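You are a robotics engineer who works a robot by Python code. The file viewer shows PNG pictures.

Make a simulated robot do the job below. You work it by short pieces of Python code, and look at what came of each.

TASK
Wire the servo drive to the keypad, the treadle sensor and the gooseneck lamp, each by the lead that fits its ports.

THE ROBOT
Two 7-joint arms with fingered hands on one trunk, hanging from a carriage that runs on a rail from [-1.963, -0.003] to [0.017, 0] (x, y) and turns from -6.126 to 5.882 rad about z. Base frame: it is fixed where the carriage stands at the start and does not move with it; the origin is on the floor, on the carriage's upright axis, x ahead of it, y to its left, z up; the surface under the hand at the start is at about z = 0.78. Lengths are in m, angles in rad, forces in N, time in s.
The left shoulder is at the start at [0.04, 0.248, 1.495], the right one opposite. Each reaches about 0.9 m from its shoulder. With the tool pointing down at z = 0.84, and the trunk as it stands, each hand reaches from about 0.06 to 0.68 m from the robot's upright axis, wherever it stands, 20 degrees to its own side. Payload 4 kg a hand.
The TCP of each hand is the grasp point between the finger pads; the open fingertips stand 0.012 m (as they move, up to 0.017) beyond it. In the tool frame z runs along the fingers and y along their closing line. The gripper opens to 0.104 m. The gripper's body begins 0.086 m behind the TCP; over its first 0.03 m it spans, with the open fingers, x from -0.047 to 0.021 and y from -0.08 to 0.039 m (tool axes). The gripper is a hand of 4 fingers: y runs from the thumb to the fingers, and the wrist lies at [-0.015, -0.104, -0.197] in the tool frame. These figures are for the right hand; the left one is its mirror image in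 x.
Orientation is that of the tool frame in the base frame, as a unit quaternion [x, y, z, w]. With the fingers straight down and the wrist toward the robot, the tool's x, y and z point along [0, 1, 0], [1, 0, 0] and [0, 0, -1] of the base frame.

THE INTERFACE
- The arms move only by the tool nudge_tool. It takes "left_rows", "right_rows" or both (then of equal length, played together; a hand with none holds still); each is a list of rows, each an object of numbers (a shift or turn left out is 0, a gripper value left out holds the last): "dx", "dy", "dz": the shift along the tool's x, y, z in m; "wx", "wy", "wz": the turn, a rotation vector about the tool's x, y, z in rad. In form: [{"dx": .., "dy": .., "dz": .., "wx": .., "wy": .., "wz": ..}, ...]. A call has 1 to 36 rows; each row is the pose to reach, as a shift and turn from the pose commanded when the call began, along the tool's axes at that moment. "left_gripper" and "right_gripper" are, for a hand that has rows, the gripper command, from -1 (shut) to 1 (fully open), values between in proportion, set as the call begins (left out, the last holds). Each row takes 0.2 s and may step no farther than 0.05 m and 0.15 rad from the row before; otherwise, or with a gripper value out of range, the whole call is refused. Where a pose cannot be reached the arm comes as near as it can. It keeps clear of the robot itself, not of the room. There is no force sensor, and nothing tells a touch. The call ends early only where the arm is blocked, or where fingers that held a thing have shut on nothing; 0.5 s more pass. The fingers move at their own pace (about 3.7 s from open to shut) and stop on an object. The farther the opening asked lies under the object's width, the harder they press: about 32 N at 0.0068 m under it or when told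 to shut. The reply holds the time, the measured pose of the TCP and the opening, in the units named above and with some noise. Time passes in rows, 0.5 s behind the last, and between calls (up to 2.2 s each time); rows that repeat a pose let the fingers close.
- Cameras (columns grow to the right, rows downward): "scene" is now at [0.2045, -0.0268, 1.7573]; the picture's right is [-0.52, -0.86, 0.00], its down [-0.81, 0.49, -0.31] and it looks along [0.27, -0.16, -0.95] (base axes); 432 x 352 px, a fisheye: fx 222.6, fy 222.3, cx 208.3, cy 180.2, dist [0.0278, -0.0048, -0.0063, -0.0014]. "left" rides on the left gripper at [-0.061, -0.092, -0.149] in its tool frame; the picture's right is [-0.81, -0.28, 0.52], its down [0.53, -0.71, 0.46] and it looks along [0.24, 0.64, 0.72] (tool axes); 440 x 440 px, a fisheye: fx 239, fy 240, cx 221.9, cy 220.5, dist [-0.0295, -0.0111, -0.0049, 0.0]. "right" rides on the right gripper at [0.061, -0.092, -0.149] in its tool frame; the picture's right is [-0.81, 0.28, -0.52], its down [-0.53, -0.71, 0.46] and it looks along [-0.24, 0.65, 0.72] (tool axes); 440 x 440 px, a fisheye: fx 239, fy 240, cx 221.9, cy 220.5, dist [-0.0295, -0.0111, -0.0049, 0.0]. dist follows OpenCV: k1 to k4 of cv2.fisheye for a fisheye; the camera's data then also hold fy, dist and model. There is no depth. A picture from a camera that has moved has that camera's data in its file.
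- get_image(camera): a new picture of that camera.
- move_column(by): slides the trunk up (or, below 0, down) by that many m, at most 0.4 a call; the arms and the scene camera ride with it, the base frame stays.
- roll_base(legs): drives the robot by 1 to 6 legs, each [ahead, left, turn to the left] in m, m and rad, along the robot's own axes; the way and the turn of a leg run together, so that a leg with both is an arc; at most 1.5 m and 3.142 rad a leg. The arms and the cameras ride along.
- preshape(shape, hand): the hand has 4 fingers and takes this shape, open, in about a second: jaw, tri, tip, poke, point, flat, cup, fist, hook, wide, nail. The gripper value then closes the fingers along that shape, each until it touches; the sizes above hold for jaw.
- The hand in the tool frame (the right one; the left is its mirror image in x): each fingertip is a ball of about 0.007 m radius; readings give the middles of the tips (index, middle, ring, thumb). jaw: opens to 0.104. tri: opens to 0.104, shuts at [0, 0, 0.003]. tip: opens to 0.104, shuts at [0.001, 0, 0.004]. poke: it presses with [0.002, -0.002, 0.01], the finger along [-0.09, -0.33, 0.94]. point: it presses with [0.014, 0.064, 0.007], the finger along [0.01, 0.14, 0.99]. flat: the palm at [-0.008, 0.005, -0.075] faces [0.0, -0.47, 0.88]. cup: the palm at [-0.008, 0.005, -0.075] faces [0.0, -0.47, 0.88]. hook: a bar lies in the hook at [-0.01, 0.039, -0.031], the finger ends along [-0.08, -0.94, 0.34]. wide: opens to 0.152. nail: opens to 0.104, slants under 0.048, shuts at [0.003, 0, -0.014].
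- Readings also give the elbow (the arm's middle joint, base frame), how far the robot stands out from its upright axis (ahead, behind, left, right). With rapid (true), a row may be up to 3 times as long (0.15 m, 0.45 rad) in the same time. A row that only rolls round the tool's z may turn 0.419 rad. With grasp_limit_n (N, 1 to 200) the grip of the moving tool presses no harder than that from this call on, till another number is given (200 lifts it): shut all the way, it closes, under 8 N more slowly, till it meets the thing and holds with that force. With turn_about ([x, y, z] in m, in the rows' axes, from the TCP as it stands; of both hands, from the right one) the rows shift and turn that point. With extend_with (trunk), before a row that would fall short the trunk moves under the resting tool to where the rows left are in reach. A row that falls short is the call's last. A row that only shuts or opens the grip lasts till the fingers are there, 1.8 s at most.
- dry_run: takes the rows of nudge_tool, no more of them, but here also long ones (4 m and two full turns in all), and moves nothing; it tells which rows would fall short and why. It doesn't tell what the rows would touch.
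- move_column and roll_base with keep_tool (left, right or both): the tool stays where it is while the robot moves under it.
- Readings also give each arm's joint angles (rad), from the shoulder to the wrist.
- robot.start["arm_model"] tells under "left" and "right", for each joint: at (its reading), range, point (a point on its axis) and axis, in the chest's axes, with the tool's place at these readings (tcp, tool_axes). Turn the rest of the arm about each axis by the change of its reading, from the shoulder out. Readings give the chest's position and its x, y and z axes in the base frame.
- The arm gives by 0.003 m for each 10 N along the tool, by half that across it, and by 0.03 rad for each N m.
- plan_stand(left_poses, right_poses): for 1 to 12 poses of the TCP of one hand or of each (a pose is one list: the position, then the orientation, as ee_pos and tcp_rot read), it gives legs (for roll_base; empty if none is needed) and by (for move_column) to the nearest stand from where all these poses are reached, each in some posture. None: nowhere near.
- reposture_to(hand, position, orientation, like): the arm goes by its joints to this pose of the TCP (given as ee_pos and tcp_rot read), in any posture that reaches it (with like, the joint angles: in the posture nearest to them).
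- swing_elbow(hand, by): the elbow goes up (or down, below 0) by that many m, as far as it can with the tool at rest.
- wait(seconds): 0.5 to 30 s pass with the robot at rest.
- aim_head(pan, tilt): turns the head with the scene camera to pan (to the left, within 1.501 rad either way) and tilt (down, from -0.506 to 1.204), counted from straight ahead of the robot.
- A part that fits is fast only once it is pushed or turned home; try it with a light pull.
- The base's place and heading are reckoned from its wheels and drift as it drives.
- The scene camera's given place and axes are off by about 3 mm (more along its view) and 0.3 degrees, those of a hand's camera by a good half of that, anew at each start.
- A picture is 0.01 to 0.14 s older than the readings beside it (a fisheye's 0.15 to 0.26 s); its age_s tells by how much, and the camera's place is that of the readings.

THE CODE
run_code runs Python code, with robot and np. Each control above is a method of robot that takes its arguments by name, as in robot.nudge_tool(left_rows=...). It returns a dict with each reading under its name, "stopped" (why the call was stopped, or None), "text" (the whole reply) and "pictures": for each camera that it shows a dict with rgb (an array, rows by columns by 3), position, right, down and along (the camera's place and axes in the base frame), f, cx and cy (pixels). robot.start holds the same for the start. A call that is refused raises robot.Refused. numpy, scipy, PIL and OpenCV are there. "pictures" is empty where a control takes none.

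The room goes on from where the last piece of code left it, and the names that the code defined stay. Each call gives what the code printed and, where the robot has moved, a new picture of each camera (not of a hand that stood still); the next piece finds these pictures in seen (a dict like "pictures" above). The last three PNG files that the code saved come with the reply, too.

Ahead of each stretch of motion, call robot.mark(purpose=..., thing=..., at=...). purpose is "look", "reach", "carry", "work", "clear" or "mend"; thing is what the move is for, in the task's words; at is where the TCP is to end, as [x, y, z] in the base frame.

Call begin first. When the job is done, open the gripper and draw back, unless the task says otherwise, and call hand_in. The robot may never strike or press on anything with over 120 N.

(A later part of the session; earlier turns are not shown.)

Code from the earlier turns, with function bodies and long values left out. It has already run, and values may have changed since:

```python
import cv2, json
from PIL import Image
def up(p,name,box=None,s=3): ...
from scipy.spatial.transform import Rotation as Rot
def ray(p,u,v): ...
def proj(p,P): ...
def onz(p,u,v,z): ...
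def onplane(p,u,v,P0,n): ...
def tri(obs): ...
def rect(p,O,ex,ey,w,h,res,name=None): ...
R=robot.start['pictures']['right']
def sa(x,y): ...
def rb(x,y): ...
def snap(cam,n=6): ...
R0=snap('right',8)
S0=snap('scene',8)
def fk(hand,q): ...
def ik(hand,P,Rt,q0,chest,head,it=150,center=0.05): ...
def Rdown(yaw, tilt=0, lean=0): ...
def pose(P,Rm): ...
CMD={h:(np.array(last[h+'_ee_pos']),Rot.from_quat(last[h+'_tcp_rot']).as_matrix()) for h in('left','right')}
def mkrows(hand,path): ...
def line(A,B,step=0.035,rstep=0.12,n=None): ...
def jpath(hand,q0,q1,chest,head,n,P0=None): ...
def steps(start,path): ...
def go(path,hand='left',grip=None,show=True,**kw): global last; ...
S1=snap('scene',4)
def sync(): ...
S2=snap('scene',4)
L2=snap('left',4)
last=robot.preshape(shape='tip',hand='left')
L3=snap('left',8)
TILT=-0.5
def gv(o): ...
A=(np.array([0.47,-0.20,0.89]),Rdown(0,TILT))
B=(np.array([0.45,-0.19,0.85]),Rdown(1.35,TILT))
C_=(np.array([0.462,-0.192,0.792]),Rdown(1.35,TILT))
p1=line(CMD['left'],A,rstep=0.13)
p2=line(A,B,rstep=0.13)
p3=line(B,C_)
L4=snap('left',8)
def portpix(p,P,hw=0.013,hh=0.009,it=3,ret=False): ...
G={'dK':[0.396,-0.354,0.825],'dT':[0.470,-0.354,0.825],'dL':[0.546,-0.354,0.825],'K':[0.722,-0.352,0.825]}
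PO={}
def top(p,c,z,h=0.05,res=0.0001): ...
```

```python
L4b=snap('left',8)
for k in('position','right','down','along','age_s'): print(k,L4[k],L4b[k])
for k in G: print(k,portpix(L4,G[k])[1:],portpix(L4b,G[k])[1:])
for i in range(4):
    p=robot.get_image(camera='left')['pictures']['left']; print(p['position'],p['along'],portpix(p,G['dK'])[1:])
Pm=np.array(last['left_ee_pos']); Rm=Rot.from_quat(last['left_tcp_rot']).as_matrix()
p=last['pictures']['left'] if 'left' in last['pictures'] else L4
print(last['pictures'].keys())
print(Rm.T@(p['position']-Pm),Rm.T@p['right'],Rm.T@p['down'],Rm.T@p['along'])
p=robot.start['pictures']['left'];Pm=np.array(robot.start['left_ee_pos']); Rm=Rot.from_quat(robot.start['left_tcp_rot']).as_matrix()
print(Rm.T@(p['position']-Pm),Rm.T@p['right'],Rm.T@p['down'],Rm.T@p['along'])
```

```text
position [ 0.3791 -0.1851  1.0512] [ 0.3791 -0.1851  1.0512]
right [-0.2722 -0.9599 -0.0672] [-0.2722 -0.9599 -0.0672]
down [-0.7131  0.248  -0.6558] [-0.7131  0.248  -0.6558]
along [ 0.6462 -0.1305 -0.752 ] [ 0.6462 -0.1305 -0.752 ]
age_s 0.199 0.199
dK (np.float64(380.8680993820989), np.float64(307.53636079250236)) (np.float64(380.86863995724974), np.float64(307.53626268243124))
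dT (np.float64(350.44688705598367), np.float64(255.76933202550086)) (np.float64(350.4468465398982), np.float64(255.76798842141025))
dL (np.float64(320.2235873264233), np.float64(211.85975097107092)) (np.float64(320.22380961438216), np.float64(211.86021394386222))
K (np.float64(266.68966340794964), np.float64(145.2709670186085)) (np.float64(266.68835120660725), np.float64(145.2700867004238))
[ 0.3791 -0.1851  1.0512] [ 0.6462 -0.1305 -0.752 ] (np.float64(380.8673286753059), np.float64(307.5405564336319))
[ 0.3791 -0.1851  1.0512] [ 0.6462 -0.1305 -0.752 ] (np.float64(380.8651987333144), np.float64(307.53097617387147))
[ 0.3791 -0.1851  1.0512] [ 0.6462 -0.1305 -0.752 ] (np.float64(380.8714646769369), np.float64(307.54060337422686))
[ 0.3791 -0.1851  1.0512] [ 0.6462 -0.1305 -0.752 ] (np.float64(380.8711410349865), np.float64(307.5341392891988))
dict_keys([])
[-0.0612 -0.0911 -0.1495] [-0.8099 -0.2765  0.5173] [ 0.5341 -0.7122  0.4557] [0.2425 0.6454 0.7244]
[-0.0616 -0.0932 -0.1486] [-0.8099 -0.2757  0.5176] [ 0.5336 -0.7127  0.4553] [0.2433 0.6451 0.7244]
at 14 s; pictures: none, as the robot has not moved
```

```python
EE={'L2':([0.6358,-0.2431,1.2334],[0.971,0.239,0,-0.001]),'L3':([0.6356,-0.2433,0.9932],[0.971,0.239,0.001,0]),'L4':([0.4703,-0.2024,0.8907],[0.684,0.687,-0.174,0.175])}
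for n,p in (('L2',L2),('L3',L3),('L4',L4)):
    Pm=np.array(EE[n][0]); Rm=Rot.from_quat(EE[n][1]).as_matrix(); p['ee']=Pm; p['Ree']=Rm
    print(n,p['position'],p['position']-Pm,p['right'],p['along'],Rm.T@(p['position']-Pm),Rm.T@p['right'],Rm.T@p['along'])
print({k:v for k,v in seen['left'].items() if k!='rgb'})
print(portpix(seen['left'],G['dK'])[1:])
for p in (S0,S1,S2,seen['scene']): print(p['position'],p['along'])
print(R['position'],R0['position'],R['along'],R0['along'])
```

```text
L2 [ 0.5397 -0.1906  1.3824] [-0.0961  0.0525  0.149 ] [-0.8464 -0.1319 -0.5159] [ 0.5136 -0.4578 -0.7257] [-0.0607 -0.0914 -0.1489] [-0.8112 -0.275   0.516 ] [0.2421 0.6453 0.7246]
L3 [ 0.5403 -0.1907  1.1416] [-0.0953  0.0526  0.1484] [-0.845  -0.1331 -0.5179] [ 0.5161 -0.4567 -0.7246] [-0.0597 -0.0908 -0.1486] [-0.8112 -0.2746  0.5162] [0.2437 0.6437 0.7254]
L4 [ 0.3791 -0.1851  1.0512] [-0.0912  0.0173  0.1605] [-0.2722 -0.9599 -0.0672] [ 0.6462 -0.1305 -0.752 ] [-0.0612 -0.0911 -0.1495] [-0.8099 -0.2765  0.5173] [0.2425 0.6454 0.7244]
{'position': array([ 0.3791, -0.1851,  1.0512]), 'right': array([-0.2722, -0.9599, -0.0672]), 'down': array([-0.7131,  0.248 , -0.6558]), 'along': array([ 0.6462, -0.1305, -0.752 ]), 'f': 239.0, 'cx': 221.9, 'cy': 220.5, 'fy': 240.0, 'dist': array([-0.0295, -0.0111, -0.0049,  0.    ]), 'model': 'fisheye', 'age_s': 0.199}
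(np.float64(380.87303878246416), np.float64(307.546677091554))
[ 0.2045 -0.0268  1.7573] [ 0.2689 -0.1621 -0.9494]
[ 0.2045 -0.0268  1.7573] [ 0.2688 -0.162  -0.9495]
[ 0.0712 -0.1935  1.7573] [-0.0187 -0.3134 -0.9494]
[ 0.0714 -0.1936  1.5177] [-0.0184 -0.3135 -0.9494]
[ 0.2955 -0.2336  1.3514] [ 0.2955 -0.2336  1.3514] [ 0.6441 -0.2431 -0.7254] [ 0.6441 -0.2431 -0.7254]
at 14 s; pictures: none, as the robot has not moved
```

```python
VIEWS={'L2':L2,'L3':L3,'L4':L4}
def look(name,n=6):
    p=snap('left',n); p['ee']=np.array(last['left_ee_pos']); p['Ree']=Rot.from_quat(last['left_tcp_rot']).as_matrix(); p['cmd']=CMD['left']; p['tips']=np.array(last['left_fingertips']); p['q']=last['left_joint angles']; p['chest']=np.array(last['chest position'])
    VIEWS[name]=p; print(name,'cam in tool',p['Ree'].T@(p['position']-p['ee'])); return p
sync()
B=(np.array([0.4555,-0.1945,0.835]),Rdown(1.297,TILT))
robot.mark(purpose='reach',thing='yellow lead, first plug',at=[float(v) for v in B[0]])
go(line(CMD['left'],B,rstep=0.13))
L5=look('L5')
up(L5,'a.png',(180,200,360,380),6)
Image.fromarray(np.hstack([top(p,[0.465,-0.17],0.789,res=0.0002) for p in (L3,L4,L5)])).save('b.png')
```

```text
t 16.5 stopped None pos [ 0.4554 -0.1919  0.8349] err mm [-0.1  2.6 -0.1] rot err [-0.0043  0.0052  0.0014] open 0.0297 
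 q [-0.094, -0.127, -0.148, 1.934, -0.976, -2.012, 2.34] elbow [0.1994, 0.0601, 0.9322] chest [-0.0005, 0.0, 1.2546] out [0.461, 0.269, 0.344, 0.403]
L5 cam in tool [-0.0603 -0.0923 -0.1486]
at 16 s; pictures: scene, left, a.png, b.png
```

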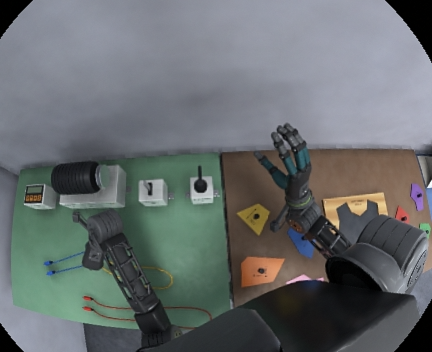

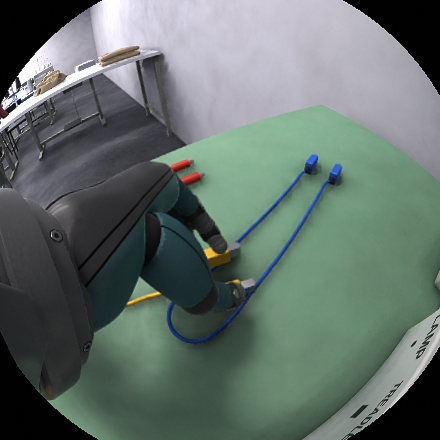

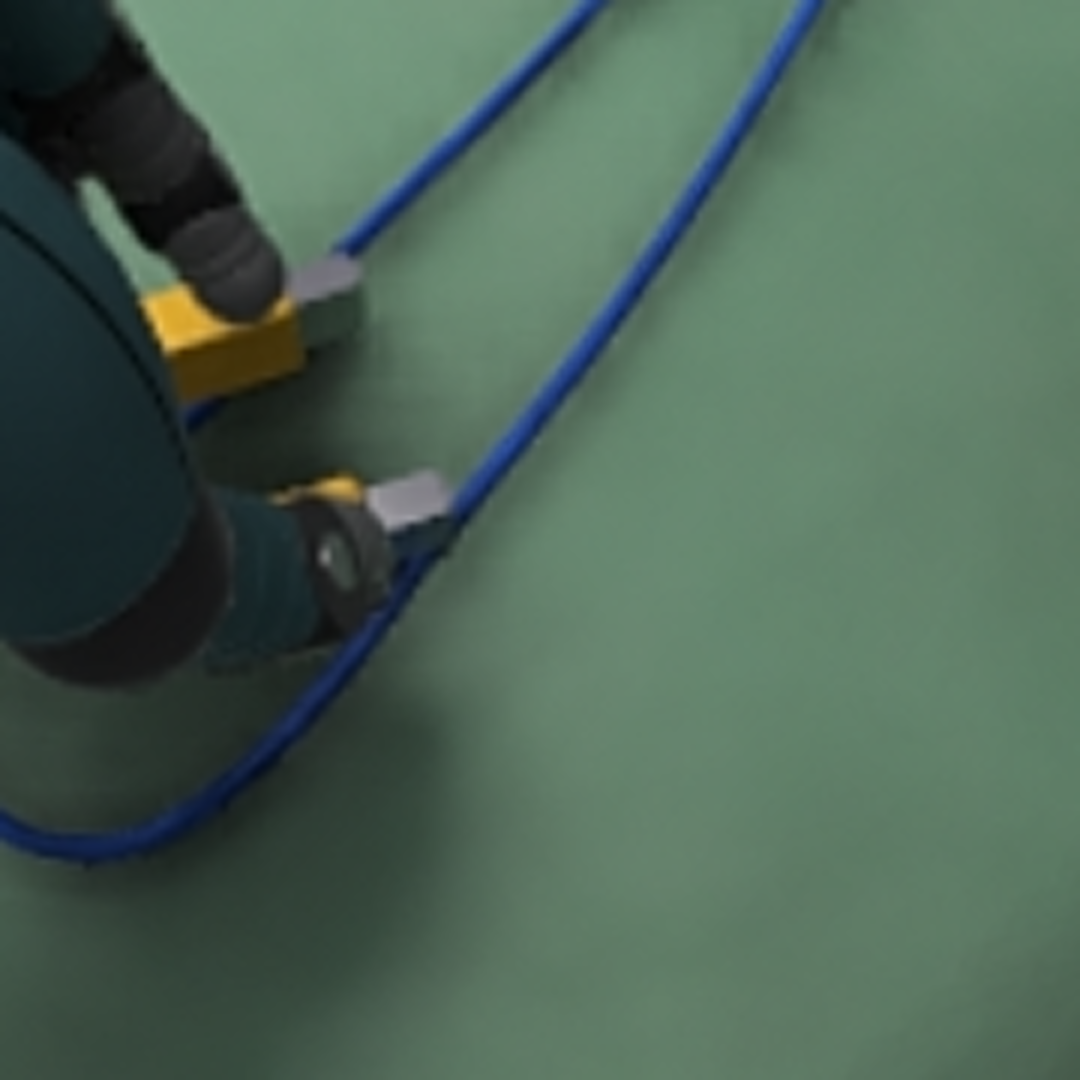

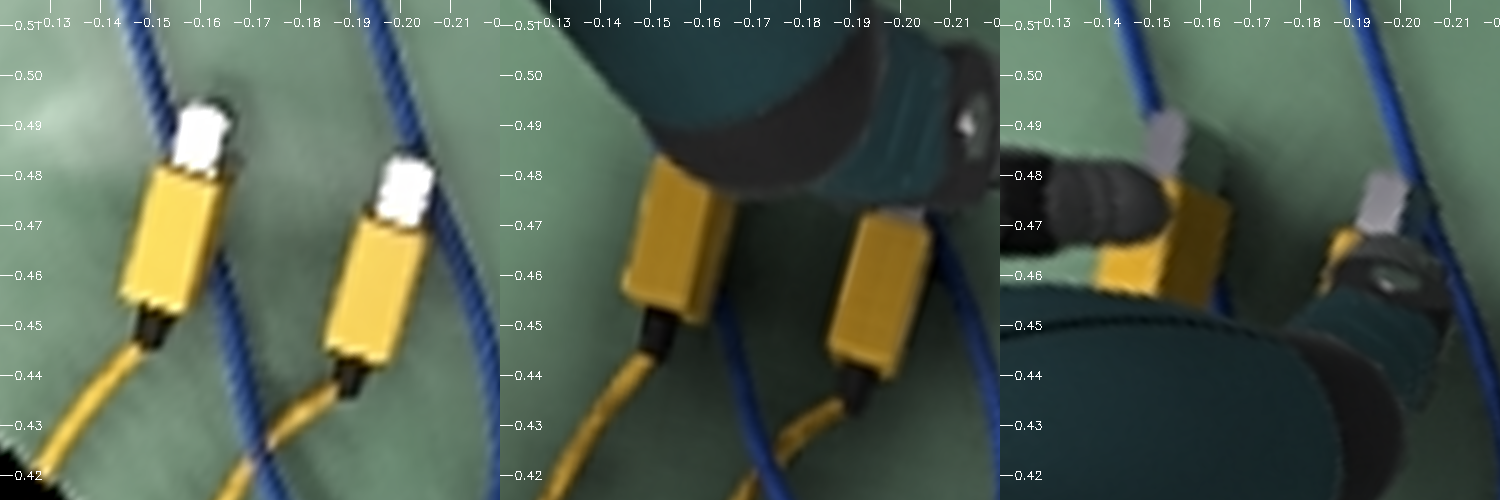

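```python
def crop(p,P,hw=20,s=12,gam=0.7):
    u,v=np.round(proj(p,P)).astype(int)
    im=np.pad(np.asarray(p['rgb'],np.float32),((60,60),(60,60),(0,0)))[v-hw+60:v+hw+60,u-hw+60:u+hw+60]
    im=cv2.resize(im,None,fx=s,fy=s,interpolation=cv2.INTER_LANCZOS4)
    return (np.clip(im/255,0,1)**gam*255).astype(np.uint8)
Image.fromarray(np.hstack([crop(p,[0.688,-0.12,0.789],26,12) for p in (L3,L5)])).save('a.png')
Image.fromarray(np.hstack([crop(p,[0.475,-0.18,0.789],36,9) for p in (L3,L5)])).save('b.png')
Image.fromarray(np.hstack([crop(L5,[0.515,-0.0,0.789],26,12),crop(R0,[0.475,-0.17,0.785],26,12)])).save('c.png')
print(L3['position'],L5['position'])
```

```text
[ 0.5403 -0.1907  1.1416] [ 0.4137 -0.2752  0.9948]
at 16 s; pictures: a.png, b.png, c.png
```

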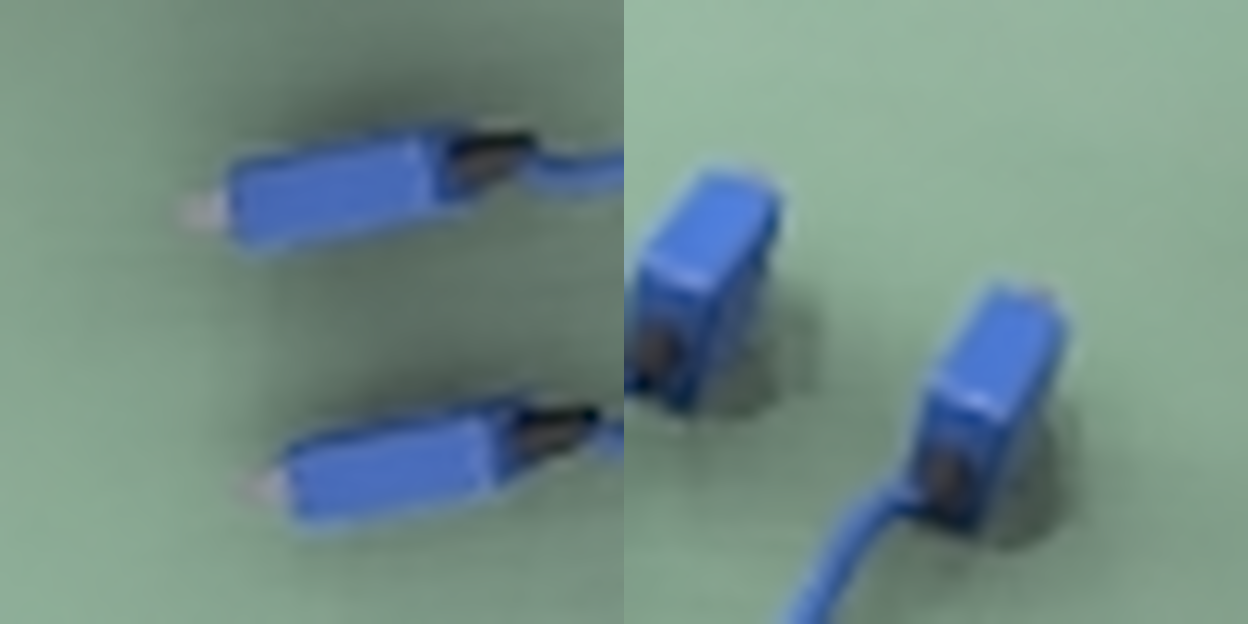

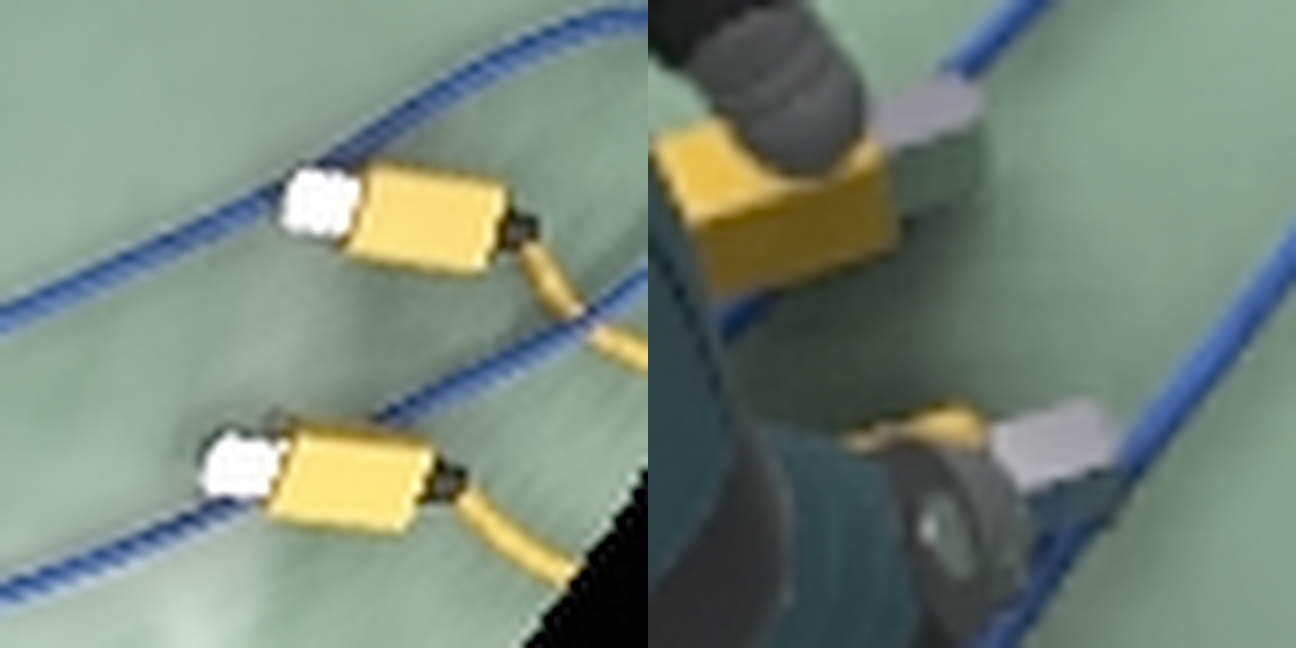

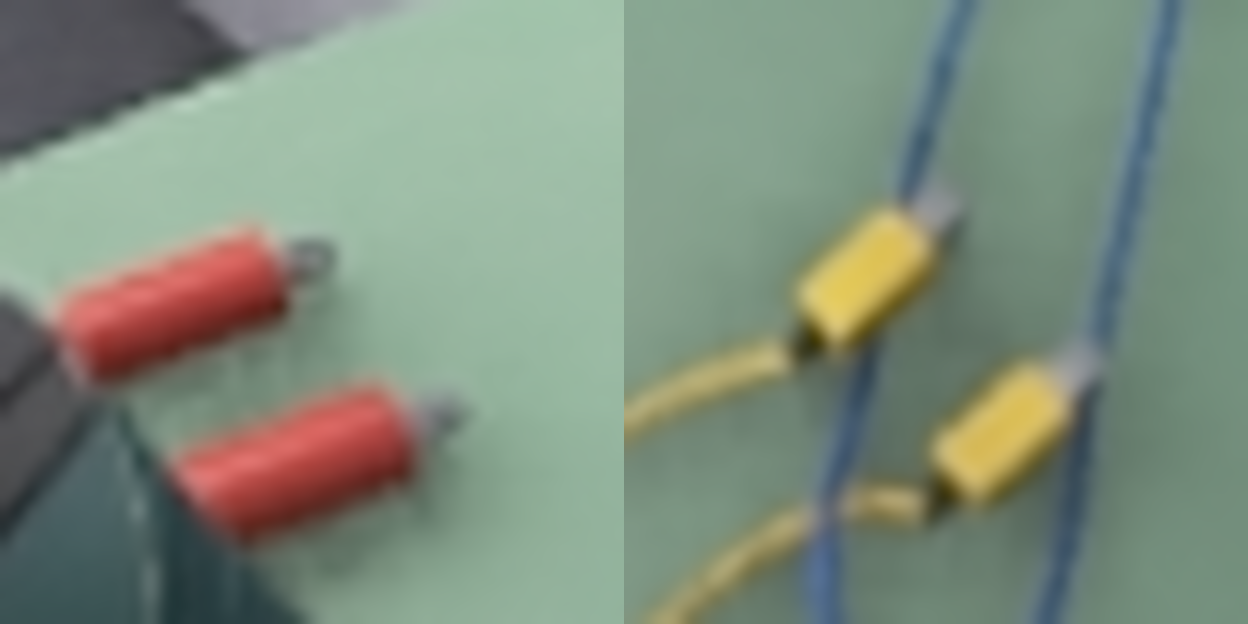

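```python
ims=[]
for k in('dK','dT','dL'):
    P,_=portpix(L4,G[k],ret=True)
    im=rect(L4,P+[0.015,0,0.012],[-1,0,0],[0,0,-1],0.03,0.024,0.00007)
    ims.append(((im/255.)**0.5*255).astype(np.uint8))
row2=[]
for k,p in(('dT',L5),('dT',L3),('K',L3)):
    P,sz=portpix(p,G[k],ret=True); print(k,P,sz)
    im=rect(p,P+[0.015,0,0.012],[-1,0,0],[0,0,-1],0.03,0.024,0.00007)
    row2.append(((im/255.)**0.5*255).astype(np.uint8))
Image.fromarray(np.vstack([np.hstack(ims),np.hstack(row2)])).save('a.png')
def cpix(p,P,hw,s,x,y):
    u,v=np.round(proj(p,P)).astype(int); return (p,u-hw+(x+.5)/s-.5,v-hw+(y+.5)/s-.5)
Pb=[0.688,-0.12,0.789]
for n,a,b in [('rear top -y',(422,140),(997-624,416)),('rear top +y',(436,206),(928-624,386)),('front top +y',(240,250),(998-624,286)),('front top -y',(232,178),(1062-624,318)),('rear bottom -y',(465,122),(972-624,531))]:
    print(n,*tri([cpix(L3,Pb,26,12,*a),cpix(L5,Pb,26,12,*b)]))
def boxedges(c,Rm,x0,x1,w,h):
    V=np.array([[x,y,z] for x in(x0,x1) for y in(-w/2,w/2) for z in(-h/2,h/2)])@Rm.T+c
    return [(V[i],V[j]) for i in range(8) for j in range(i) if bin(i^j).count('1')==1]
def overlay(p,P,edges,hw=26,s=12,gam=0.7,col=(255,0,255)):
    im=crop(p,P,hw,s,gam).copy(); u,v=np.round(proj(p,P)).astype(int)
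    for a,b in edges:
        q=(proj(p,np.array([a,b]))-[u-hw,v-hw]+.5)*s-.5
        cv2.line(im,tuple(np.round(q[0]*8).astype(int)),tuple(np.round(q[1]*8).astype(int)),col,1,cv2.LINE_AA,3)
    return im
def Rp(yaw,pitch=0,roll=0): return Rot.from_euler('ZYX',[yaw,pitch,roll]).as_matrix()
c=np.array([0.4555,-0.1955,0.789]);Rm=Rp(-0.274)
E=boxedges(c,Rm,-.014,.014,.013,.016)+boxedges(c,Rm,.014,.026,.008,.0117)
Image.fromarray(np.hstack([overlay(p,c+[0.005,0,0],E,28,9) for p in(L3,L4,L5)])).save('b.png')
```

```text
dT [ 0.469  -0.354   0.8195] (np.float64(0.014400000000000001), np.float64(0.0102))
dT [ 0.4707 -0.354   0.8247] (np.float64(0.013600000000000001), np.float64(0.0088))
K [ 0.7178 -0.352   0.8293] (np.float64(0.0152), np.float64(0.0078000000000000005))
rear top -y [ 0.6715 -0.145   0.7966] [array([1.1, 2.3]), array([2.8, 0.7])]
rear top +y [ 0.6684 -0.1363  0.7964] [array([1.2, 2.3]), array([2.8, 0.7])]
front top +y [ 0.6946 -0.1271  0.796 ] [array([0.9, 1.9]), array([2.2, 0.5])]
front top -y [ 0.6968 -0.1366  0.7963] [array([1. , 2.1]), array([2.4, 0.6])]
rear bottom -y [ 0.6727 -0.1458  0.7785] [array([1.2, 2.3]), array([2.8, 0.7])]
at 16 s; pictures: a.png, b.png
```

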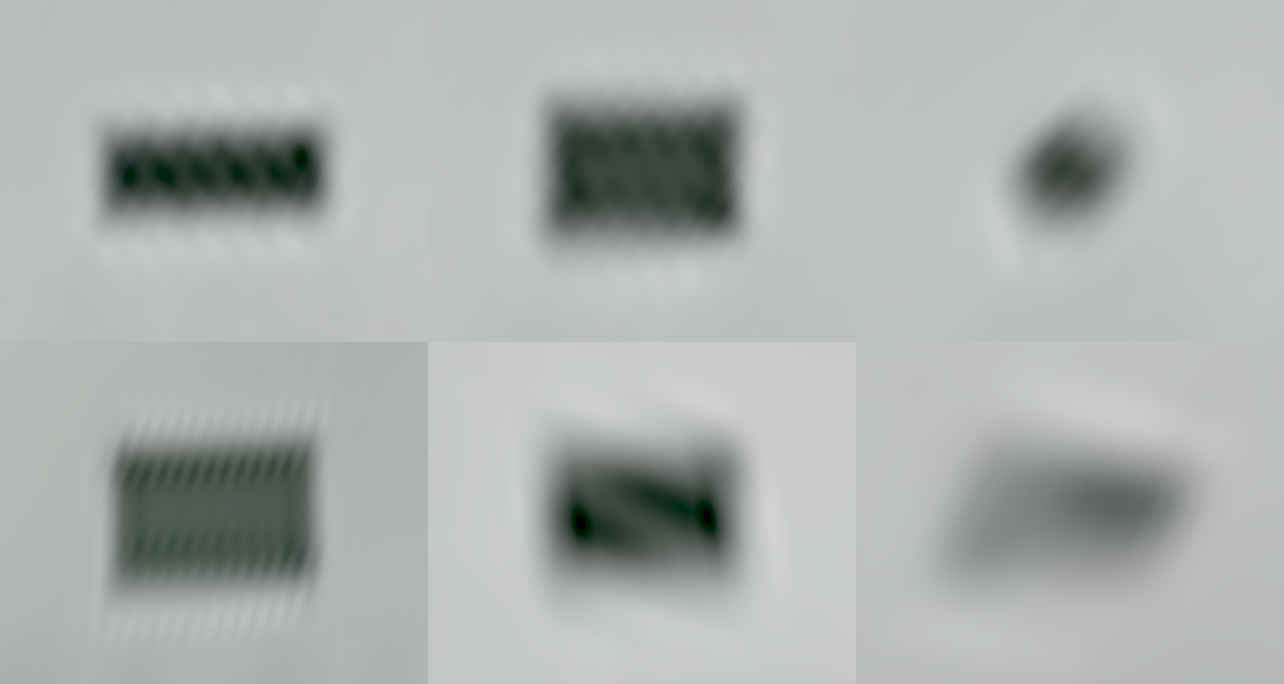

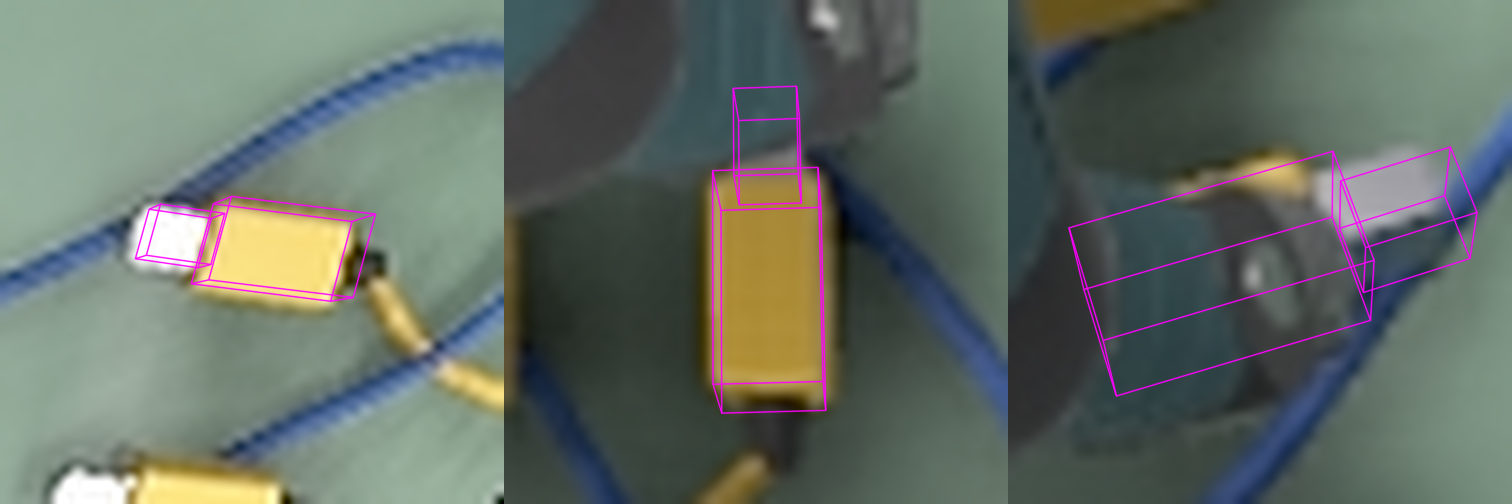

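```python
from scipy.optimize import least_squares
ims=[]
tc1=[0.9315,0.076,0.779]; tc2=[0.9335,-0.53,0.779]
for P,vs in((tc1,(L2,L3,L4,L5)),(tc2,(L2,L3,L4,L5))):
    row=[]
    for p in vs:
        uv=proj(p,P); print(uv)
        row.append(crop(p,P,15,10) if (0<uv[0]<440 and 0<uv[1]<440) else np.zeros((300,300,3),np.uint8))
    ims.append(np.hstack(row))
Image.fromarray(np.vstack(ims)).save('a.png')
Image.fromarray(np.vstack([rect(p,[0.6,-0.355,0.88],[-1,0,0],[0,0,-1],0.26,0.11,0.0004) for p in (L2,L3,L4,L5)])).save('b.png')
Image.fromarray(np.hstack([crop(p,[0.465,-0.176,0.789],36,7) for p in (L3,L4,L5)])).save('c.png')
```

```text
[202.982  413.6321]
[141.5871 425.9755]
[ 76.923  163.1893]
[325.6011 103.9039]
[228.7285 230.0302]
[184.2227 190.5673]
[291.6074 113.8477]
[496.9361 254.4491]
at 16 s; pictures: a.png, b.png, c.png
```

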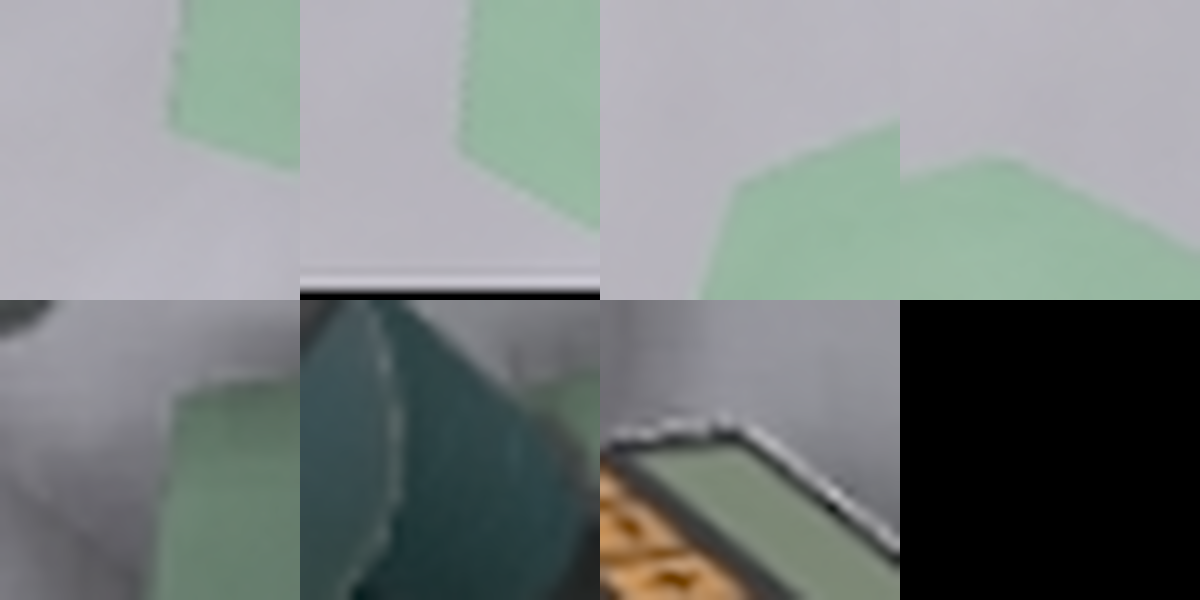

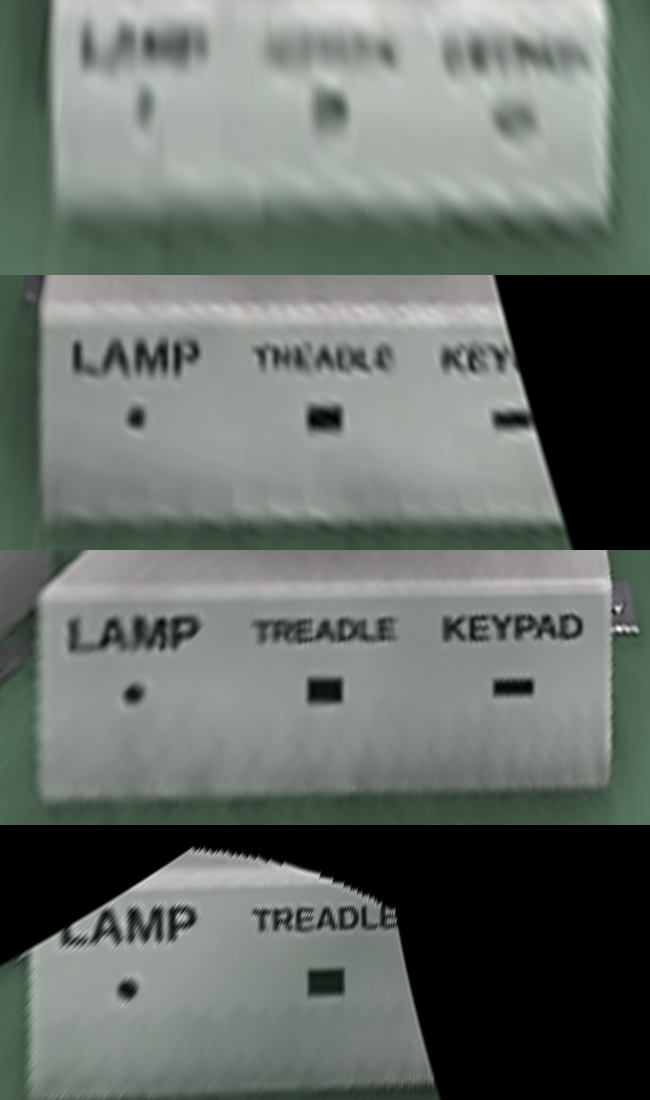

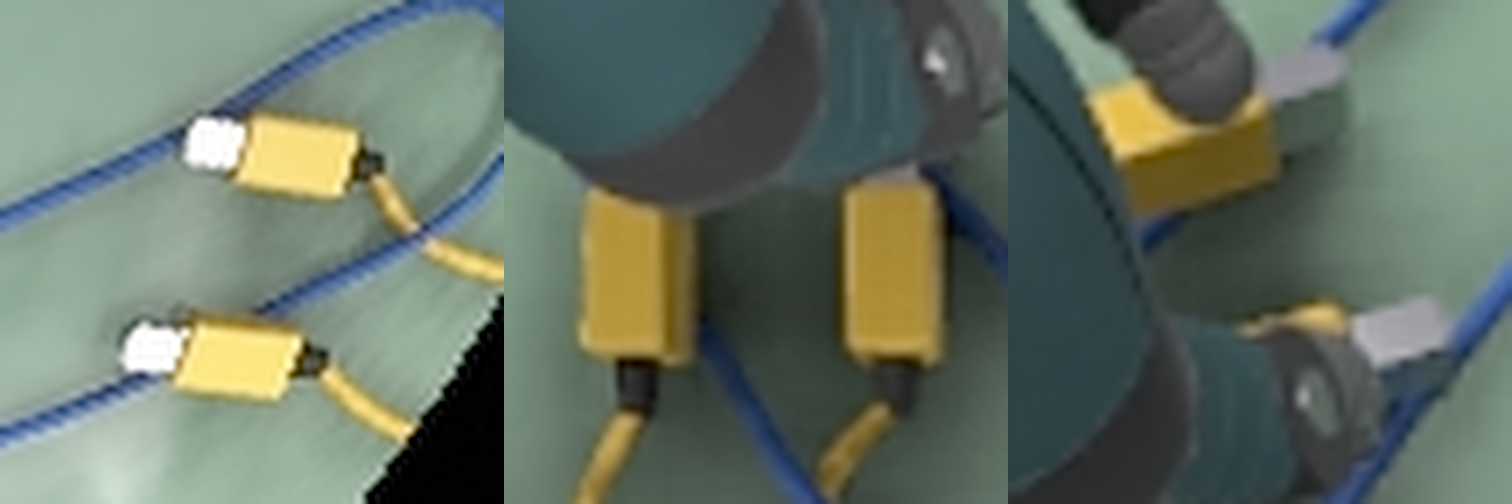

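```python
OBS=[]  # (landmark, view, u, v, sigma)
def addobs(l,vn,o,s=0.5): OBS.append((l,vn,float(o[1]),float(o[2]),s))
for vn,g in [('L2',{'dL':[0.542,-0.355,0.836],'dT':[0.468,-0.355,0.835],'dK':[0.394,-0.355,0.832]}),('L3',{'dL':[0.545,-0.355,0.823],'dT':[0.47,-0.355,0.823],'K':[0.718,-0.352,0.829]}),('L4',{'dL':[0.546,-0.355,0.823],'dT':[0.47,-0.355,0.823],'dK':[0.395,-0.355,0.825],'K':[0.724,-0.352,0.823]}),('L5',{'dL':[0.549,-0.355,0.814],'dT':[0.47,-0.355,0.817]})]:
    for k,P in g.items(): addobs(k,vn,portpix(VIEWS[vn],P,hh=0.013 if vn=='L2' else 0.009),0.3 if vn=='L2' else 0.15)
for vn,xy in zip(('L2','L3','L4','L5'),[(168,131),(157,150),(137,186),(103,153)]): addobs('tc1',vn,cpix(VIEWS[vn],tc1,15,10,*xy),0.5)
for n,a,b in [('b1',(422,140),(997-624,416)),('b2',(436,206),(928-624,386)),('b3',(240,250),(998-624,286)),('b4',(232,178),(1062-624,318)),('b5',(465,122),(972-624,531))]:
    addobs(n,'L3',cpix(L3,Pb,26,12,*a),0.7); addobs(n,'L5',cpix(L5,Pb,26,12,*b),0.7)
Py=[0.465,-0.176,0.789]
for n,d in {'y1 front top -y':{'L3':(194,320),'L5':(262,104)},'y1 front top +y':{'L3':(172,388)},'y1 rear top -y':{'L3':(304,337),'L4':(159,352)},'y1 rear top +y':{'L3':(279,402),'L4':(77,348)},'y2 rear top -y':{'L3':(360,131),'L4':(437,354)},'y2 rear top +y':{'L3':(342,198),'L4':(341,350)},'y2 front top +y':{'L3':(234,182),'L4':(340,186),'L5':(334,299)}}.items():
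    if len(d)>1:
        for vn,xy in d.items(): addobs(n,vn,cpix(VIEWS[vn],Py,36,7,*xy),0.6)
CAM0=np.array([-0.0608,-0.0919,-0.1489])
RC0=np.array([[-0.8099,-0.2757,0.5176],[0.5336,-0.7127,0.4553],[0.2433,0.6451,0.7244]]).T
RC0=Rot.from_matrix(RC0).as_matrix()
def corr(p,g,d=np.zeros(6)):
    Rc=Rot.from_matrix(np.array([p['right'],p['down'],p['along']]).T).as_matrix()
    Rt=Rc@RC0.T
    T=0.5*(p['position']-Rt@CAM0)+0.5*p['ee']+d[:3]
    Rt=Rot.from_rotvec(d[3:]).as_matrix()@Rt
    Rc=Rt@Rot.from_rotvec(g[3:6]).as_matrix()@RC0
    q=dict(p); q.update(position=T+Rt@(CAM0+g[:3]),right=Rc[:,0],down=Rc[:,1],along=Rc[:,2],f=p['f']*(1+g[6]),fy=p['fy']*(1+g[6]),cx=p['cx']+g[7],cy=p['cy']+g[8],dist=p['dist']+np.array([g[9],0,0,0]),T=T,Rt=Rt)
    return q
GS=np.array([.002,.002,.002,.003,.003,.003,.004,1,1,.004]); DS=np.array([.0006]*3+[.0015]*3)
LM={}
def BA(verbose=True,extra=None):
    global CAL,CV,LM
    vns=sorted({o[1] for o in OBS}); lms=sorted({o[0] for o in OBS})
    for l in lms:
        if l not in LM: LM[l]=tri([(VIEWS[o[1]],o[2],o[3]) for o in OBS if o[0]==l])[0]
    X0=np.array([LM[l] for l in lms]); nv=len(vns)
    byv={v:[o for o in OBS if o[1]==v] for v in vns}
    byv={v:(np.array([lms.index(o[0]) for o in os_]),np.array([o[2:4] for o in os_]),np.array([o[4] for o in os_])) for v,os_ in byv.items()}
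    def unpack(x): return x[:10]*GS,x[10:10+6*nv].reshape(nv,6)*DS,X0+x[10+6*nv:].reshape(-1,3)*0.001
    def f(x):
        g,D,X=unpack(x); r=[x[:10+6*nv]]
        for i,v in enumerate(vns):
            ix,uv,s=byv[v]; r.append(((proj(corr(VIEWS[v],g,D[i]),X[ix])-uv)/s[:,None]).ravel())
        d=dict(zip(lms,X))
        r.append(np.r_[(d['dK'][2]-d['dL'][2])/0.0002,(d['dK']+d['dL']-2*d['dT'])/0.0001])
        if extra: r.append(extra(d))
        return np.concatenate(r)
    s=least_squares(f,np.zeros(10+6*nv+X0.size),loss='soft_l1',f_scale=2.0)
    g,D,X=unpack(s.x); CAL=g; LM.update(dict(zip(lms,X))); CV={v:corr(VIEWS[v],g,D[i]) for i,v in enumerate(vns)}
    sd=np.sqrt(np.diag(np.linalg.pinv(s.jac.T@s.jac)))
    print('cost',round(s.cost,1),'dof',len(s.fun)-len(s.x),'g',g,'sd',sd[:10]*GS)
    for i,v in enumerate(vns):
        if verbose is True or (verbose and v in verbose):
            ix,uv,_=byv[v]; print(v,'d mm/mrad',(D[i]*1000).round(1),'res',np.abs(proj(CV[v],X[ix])-uv).max().round(2))
    for i,l in enumerate(lms):
        if verbose is True or (verbose and l in verbose): print(l,X[i],sd[10+6*nv+3*i:13+6*nv+3*i].round(1))
BA()
```

```text
cost 30.4 dof 34 g [ 0.0001  0.0003 -0.0018  0.0064  0.0013 -0.0015 -0.0046 -0.641  -0.4659
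  0.0064] sd [0.0012 0.001  0.0018 0.0035 0.0025 0.0028 0.0037 0.7845 0.7649 0.0027]
L2 d mm/mrad [ 0.9  0.1  0.1  0.5 -2.   2.8] res 1.21
L3 d mm/mrad [-1.4 -0.3 -0.  -0.8  2.7  4.4] res 0.49
L4 d mm/mrad [ 0.1  0.5 -0.2  1.1 -1.5 -3.4] res 0.51
L5 d mm/mrad [ 0.1 -0.2  0.2 -0.6 -0.2 -2.7] res 0.62
K [ 0.718  -0.3521  0.8231] [2.  1.  2.8]
b1 [ 0.6695 -0.1449  0.7967] [2.1 1.5 3.3]
b2 [ 0.6664 -0.1362  0.7965] [2.  1.6 3.3]
b3 [ 0.6928 -0.1269  0.7957] [2.3 1.7 3.4]
b4 [ 0.6951 -0.1365  0.7961] [2.3 1.6 3.4]
b5 [ 0.6707 -0.1457  0.7785] [2.1 1.5 3.5]
dK [ 0.3917 -0.3546  0.8241] [0.8 1.1 2.6]
dL [ 0.5419 -0.3532  0.8241] [1.1 0.9 2.6]
dT [ 0.4668 -0.3539  0.8241] [0.8 1.  2.6]
tc1 [0.9313 0.0831 0.7713] [3.6 3.6 3.7]
y1 front top -y [ 0.4757 -0.1635  0.8008] [0.9 1.2 3.1]
y1 rear top +y [ 0.453  -0.1432  0.795 ] [1.  1.1 3.7]
y1 rear top -y [ 0.449  -0.1559  0.7955] [1.  1.  3.7]
y2 front top +y [ 0.4687 -0.1911  0.7937] [0.8 0.9 3. ]
y2 rear top +y [ 0.4421 -0.1833  0.7932] [0.9 0.9 3.8]
y2 rear top -y [ 0.4377 -0.1971  0.7901] [0.9 1.  3.9]
at 16 s; pictures: none, as the robot has not moved
```

```python
def circ(p,C,r,n=24):
    d=C-p['position']; d/=np.linalg.norm(d); a=np.cross(d,[0.3,0.5,0.8]); a/=np.linalg.norm(a); b=np.cross(d,a)
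    P=[C+r*(a*np.cos(t)+b*np.sin(t)) for t in np.linspace(0,2*np.pi,n+1)]
    return list(zip(P,P[1:]))
L3['tips']=np.array([[0.0001, 0.0564, 0.003], [0.0097, -0.0033, -0.0425], [0.0248, -0.0069, -0.0515], [-0.0008, -0.059, 0.0019]]); L4['tips']=L5['tips']
rows=[]
for g in (np.zeros(10),CAL):
    ims=[]
    for p,i in((L4,0),(L4,3),(L3,3)):
        q=corr(p,g); C=q['T']+q['Rt']@p['tips'][i]
        ims.append(overlay(q,C,circ(q,C,0.007),20,11))
    rows.append(np.hstack(ims))
Image.fromarray(np.vstack(rows)).save('a.png')
print(last['text'])
for tl,ln in((-0.5,0),(-0.5,0.1),(-0.5,-0.1)):
    print(robot.dry_run(left_rows=mkrows('left',line(CMD['left'],([0.457,-0.19,0.795],Rdown(1.297,tl,ln)))))['text'])
    print(ik('left',[0.457,-0.19,0.795],Rdown(1.297,tl,ln),last['left_joint angles'],np.array(last['chest position']),-1.086))
```

```text
t: 16.5
left_ee_pos: [0.4554, -0.1919, 0.8349]
left_tcp_rot: [0.131, 0.961, -0.036, 0.243]
left_opening: 0.0297
left_shape: tip
left_fingertips: [[0.0004, 0.0218, 0.0034], [0.0084, -0.0038, -0.0472], [0.0253, -0.0064, -0.0547], [0.0002, -0.0231, 0.003]]
left_joint angles: [-0.094, -0.127, -0.148, 1.934, -0.976, -2.012, 2.34]
left_elbow: [0.1994, 0.0601, 0.9322]
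right_ee_pos: [-0.0634, -0.395, 1.122]
right_tcp_rot: [0.616, 0.2, 0.245, 0.721]
right_opening: 0.1037
right_shape: jaw
right_fingertips: [[0.0064, 0.058, 0.0026], [-0.0113, 0.0592, 0.0045], [-0.0283, 0.0582, -0.0009], [0.0009, -0.0588, 0.0021]]
right_joint angles: [-0.953, 0.279, 0.044, 2.445, 0.232, 0.901, -0.031]
right_elbow: [-0.3911, 0.0146, 1.0498]
left joints allow a turn about the tool's z of: [6.283, 0.0]
trunk travel left (down, up): [-0.377, 0.386]
robot x, y, heading: [-0.0005, -0.0036, -1.086]
stands out: [0.461, 0.269, 0.344, 0.403]
chest position: [-0.0005, 0.0, 1.2546]
chest axes: [[0.4654, -0.8851, -0.0001], [0.8851, 0.4654, -0.0002], [0.0002, 0.0, 1.0]]
head pan, tilt: [-0.543, 1.251]
every row is in reach
left fingertips at the last pose, as now bent (base frame): [[0.465, -0.168, 0.791], [0.426, -0.184, 0.832], [0.408, -0.182, 0.831], [0.452, -0.211, 0.792]]
(array([-0.1275, -0.2762, -0.0302,  1.8398, -1.0837, -1.8112,  2.3484]), np.float64(3.4089117843745044e-16), array([0.1545, 0.0469, 0.9413]), np.float64(0.12520491418537372))
every row is in reach
left fingertips at the last pose, as now bent (base frame): [[0.464, -0.168, 0.789], [0.427, -0.18, 0.832], [0.409, -0.178, 0.832], [0.452, -0.211, 0.794]]
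(array([-0.1636, -0.2682, -0.0209,  1.9086, -0.9952, -1.7728,  2.367 ]), np.float64(1.2234707946116352e-16), array([0.1517, 0.0583, 0.9411]), np.float64(0.13320285910085022))
every row is in reach
left fingertips at the last pose, as now bent (base frame): [[0.465, -0.167, 0.793], [0.425, -0.187, 0.831], [0.407, -0.185, 0.83], [0.452, -0.21, 0.79]]
(array([-0.0922, -0.2823, -0.0365,  1.7667, -1.1673, -1.8478,  2.3309]), np.float64(2.747633602975275e-16), array([0.1579, 0.0361, 0.9418]), np.float64(0.11908057881672773))
at 16 s; pictures: scene, a.png
```

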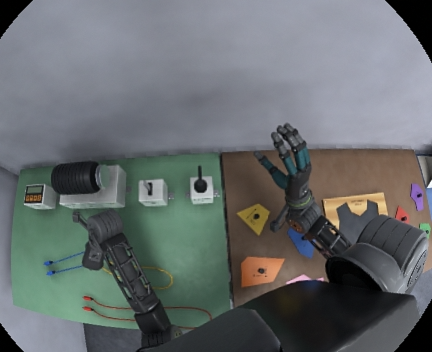

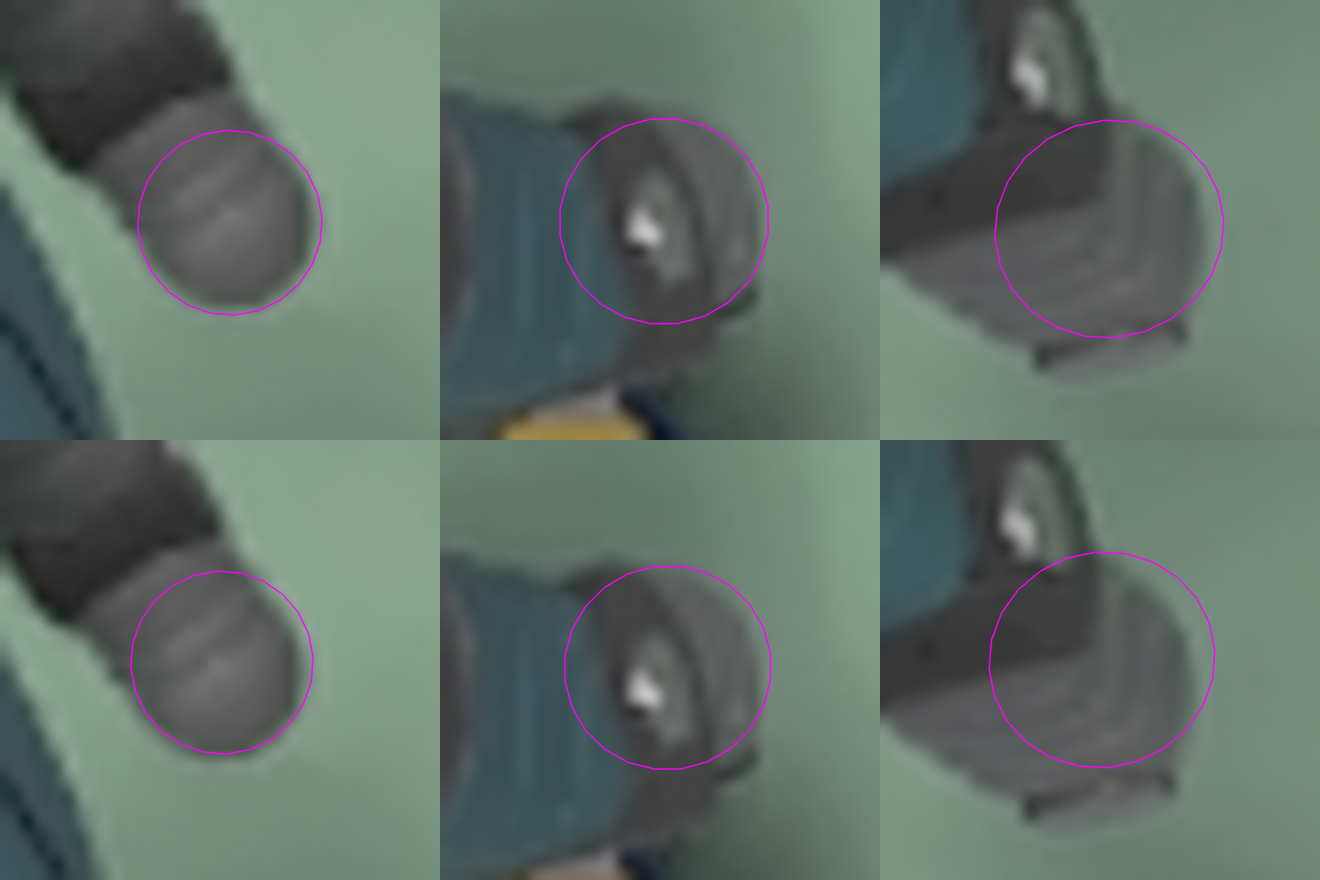

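```python
q=corr(L4,np.zeros(10)); TIPUV=proj(q,q['T']+q['Rt']@L4['tips'][0])+np.array([-4,-3])/11; TIP0=L4['tips'][0].copy()
import inspect
def BA(verbose=True,extra=None):
    global CAL,CV,LM
    vns=sorted({o[1] for o in OBS}); lms=sorted({o[0] for o in OBS})
    for l in lms:
        if l not in LM: LM[l]=tri([(VIEWS[o[1]],o[2],o[3]) for o in OBS if o[0]==l])[0]
    X0=np.array([LM[l] for l in lms]); nv=len(vns)
    byv={v:[o for o in OBS if o[1]==v] for v in vns}
    byv={v:(np.array([lms.index(o[0]) for o in os_]),np.array([o[2:4] for o in os_]),np.array([o[4] for o in os_])) for v,os_ in byv.items()}
    def unpack(x): return x[:10]*GS,x[10:10+6*nv].reshape(nv,6)*DS,X0+x[10+6*nv:].reshape(-1,3)*0.001
    def f(x):
        g,D,X=unpack(x); r=[x[:10+6*nv]]
        for i,v in enumerate(vns):
            q=corr(VIEWS[v],g,D[i]); ix,uv,s=byv[v]; r.append(((proj(q,X[ix])-uv)/s[:,None]).ravel())
        r.append((proj(q,q['T']+q['Rt']@TIP0)-TIPUV)/0.5)
        d=dict(zip(lms,X))
        r.append(np.r_[(d['dK'][2]-d['dL'][2])/0.0002,(d['dK']+d['dL']-2*d['dT'])/0.0001])
        tz=np.array([d[l][2] for l in lms if l.startswith('t')and l[1] in 'c_']); r.append((tz-tz.mean())/0.0005)
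        if extra: r.append(extra(d))
        return np.concatenate(r)
    s=least_squares(f,np.zeros(10+6*nv+X0.size),loss='soft_l1',f_scale=2.0)
    g,D,X=unpack(s.x); CAL=g; LM.update(dict(zip(lms,X))); CV={v:corr(VIEWS[v],g,D[i]) for i,v in enumerate(vns)}
    sd=np.sqrt(np.diag(np.linalg.pinv(s.jac.T@s.jac)))
    print('cost',round(s.cost,1),'dof',len(s.fun)-len(s.x),'g',g,'sd',sd[:10]*GS)
    for i,v in enumerate(vns):
        if verbose is True or (verbose and v in verbose):
            ix,uv,_=byv[v]; print(v,'d mm/mrad',(D[i]*1000).round(1),'res',np.abs(proj(CV[v],X[ix])-uv).max().round(2))
    for i,l in enumerate(lms):
        if verbose is True or (verbose and l in verbose): print(l,X[i],sd[10+6*nv+3*i:13+6*nv+3*i].round(1))
BA()
CP=[[0.581,-0.354,0.782],[0.667,-0.352,0.782],[0.77,-0.352,0.782],[0.354,-0.355,0.782]]
Image.fromarray(np.vstack([np.hstack([crop(p,P,12,10) if 0<proj(p,P).min() and proj(p,P).max()<440 else np.zeros((240,240,3),np.uint8) for p in(L2,L3,L4,L5)]) for P in CP])).save('a.png')
```

```text
cost 30.7 dof 37 g [-0.0006  0.0005 -0.002   0.0069  0.0016 -0.0008 -0.0039 -0.5864 -0.4689
  0.006 ] sd [0.0007 0.001  0.0012 0.0035 0.0025 0.0026 0.0034 0.7781 0.7693 0.0026]
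L2 d mm/mrad [ 0.9  0.1  0.   0.6 -2.2  2.8] res 1.16
L3 d mm/mrad [-1.2 -0.3 -0.  -0.8  2.5  4.5] res 0.5
L4 d mm/mrad [ 0.3  0.5 -0.2  1.2 -1.6 -3.3] res 0.44
L5 d mm/mrad [-0.1 -0.3  0.2 -0.7 -0.3 -3.1] res 0.63
K [ 0.7173 -0.3521  0.824 ] [1.8 1.  2. ]
b1 [ 0.669  -0.1454  0.7977] [2.  1.3 2.7]
b2 [ 0.666  -0.1368  0.7974] [2.  1.4 2.7]
b3 [ 0.6924 -0.1276  0.7967] [2.2 1.5 2.8]
b4 [ 0.6946 -0.1371  0.797 ] [2.2 1.4 2.8]
b5 [ 0.6703 -0.1462  0.7795] [2.1 1.4 2.9]
dK [ 0.392  -0.3543  0.8251] [0.8 1.  1.7]
dL [ 0.5417 -0.353   0.825 ] [0.9 0.9 1.7]
dT [ 0.4668 -0.3537  0.8251] [0.7 0.9 1.7]
tc1 [0.9312 0.0822 0.7718] [3.6 3.4 3.3]
y1 front top -y [ 0.4758 -0.164   0.802 ] [0.9 1.  2.2]
y1 rear top +y [ 0.4531 -0.1437  0.7962] [1. 1. 3.]
y1 rear top -y [ 0.4491 -0.1563  0.7967] [0.9 0.9 3. ]
y2 front top +y [ 0.4688 -0.1914  0.7949] [0.8 0.7 2.1]
y2 rear top +y [ 0.4423 -0.1836  0.7944] [0.9 0.8 3. ]
y2 rear top -y [ 0.4378 -0.1974  0.7913] [0.9 0.9 3.1]
at 16 s; pictures: a.png
```

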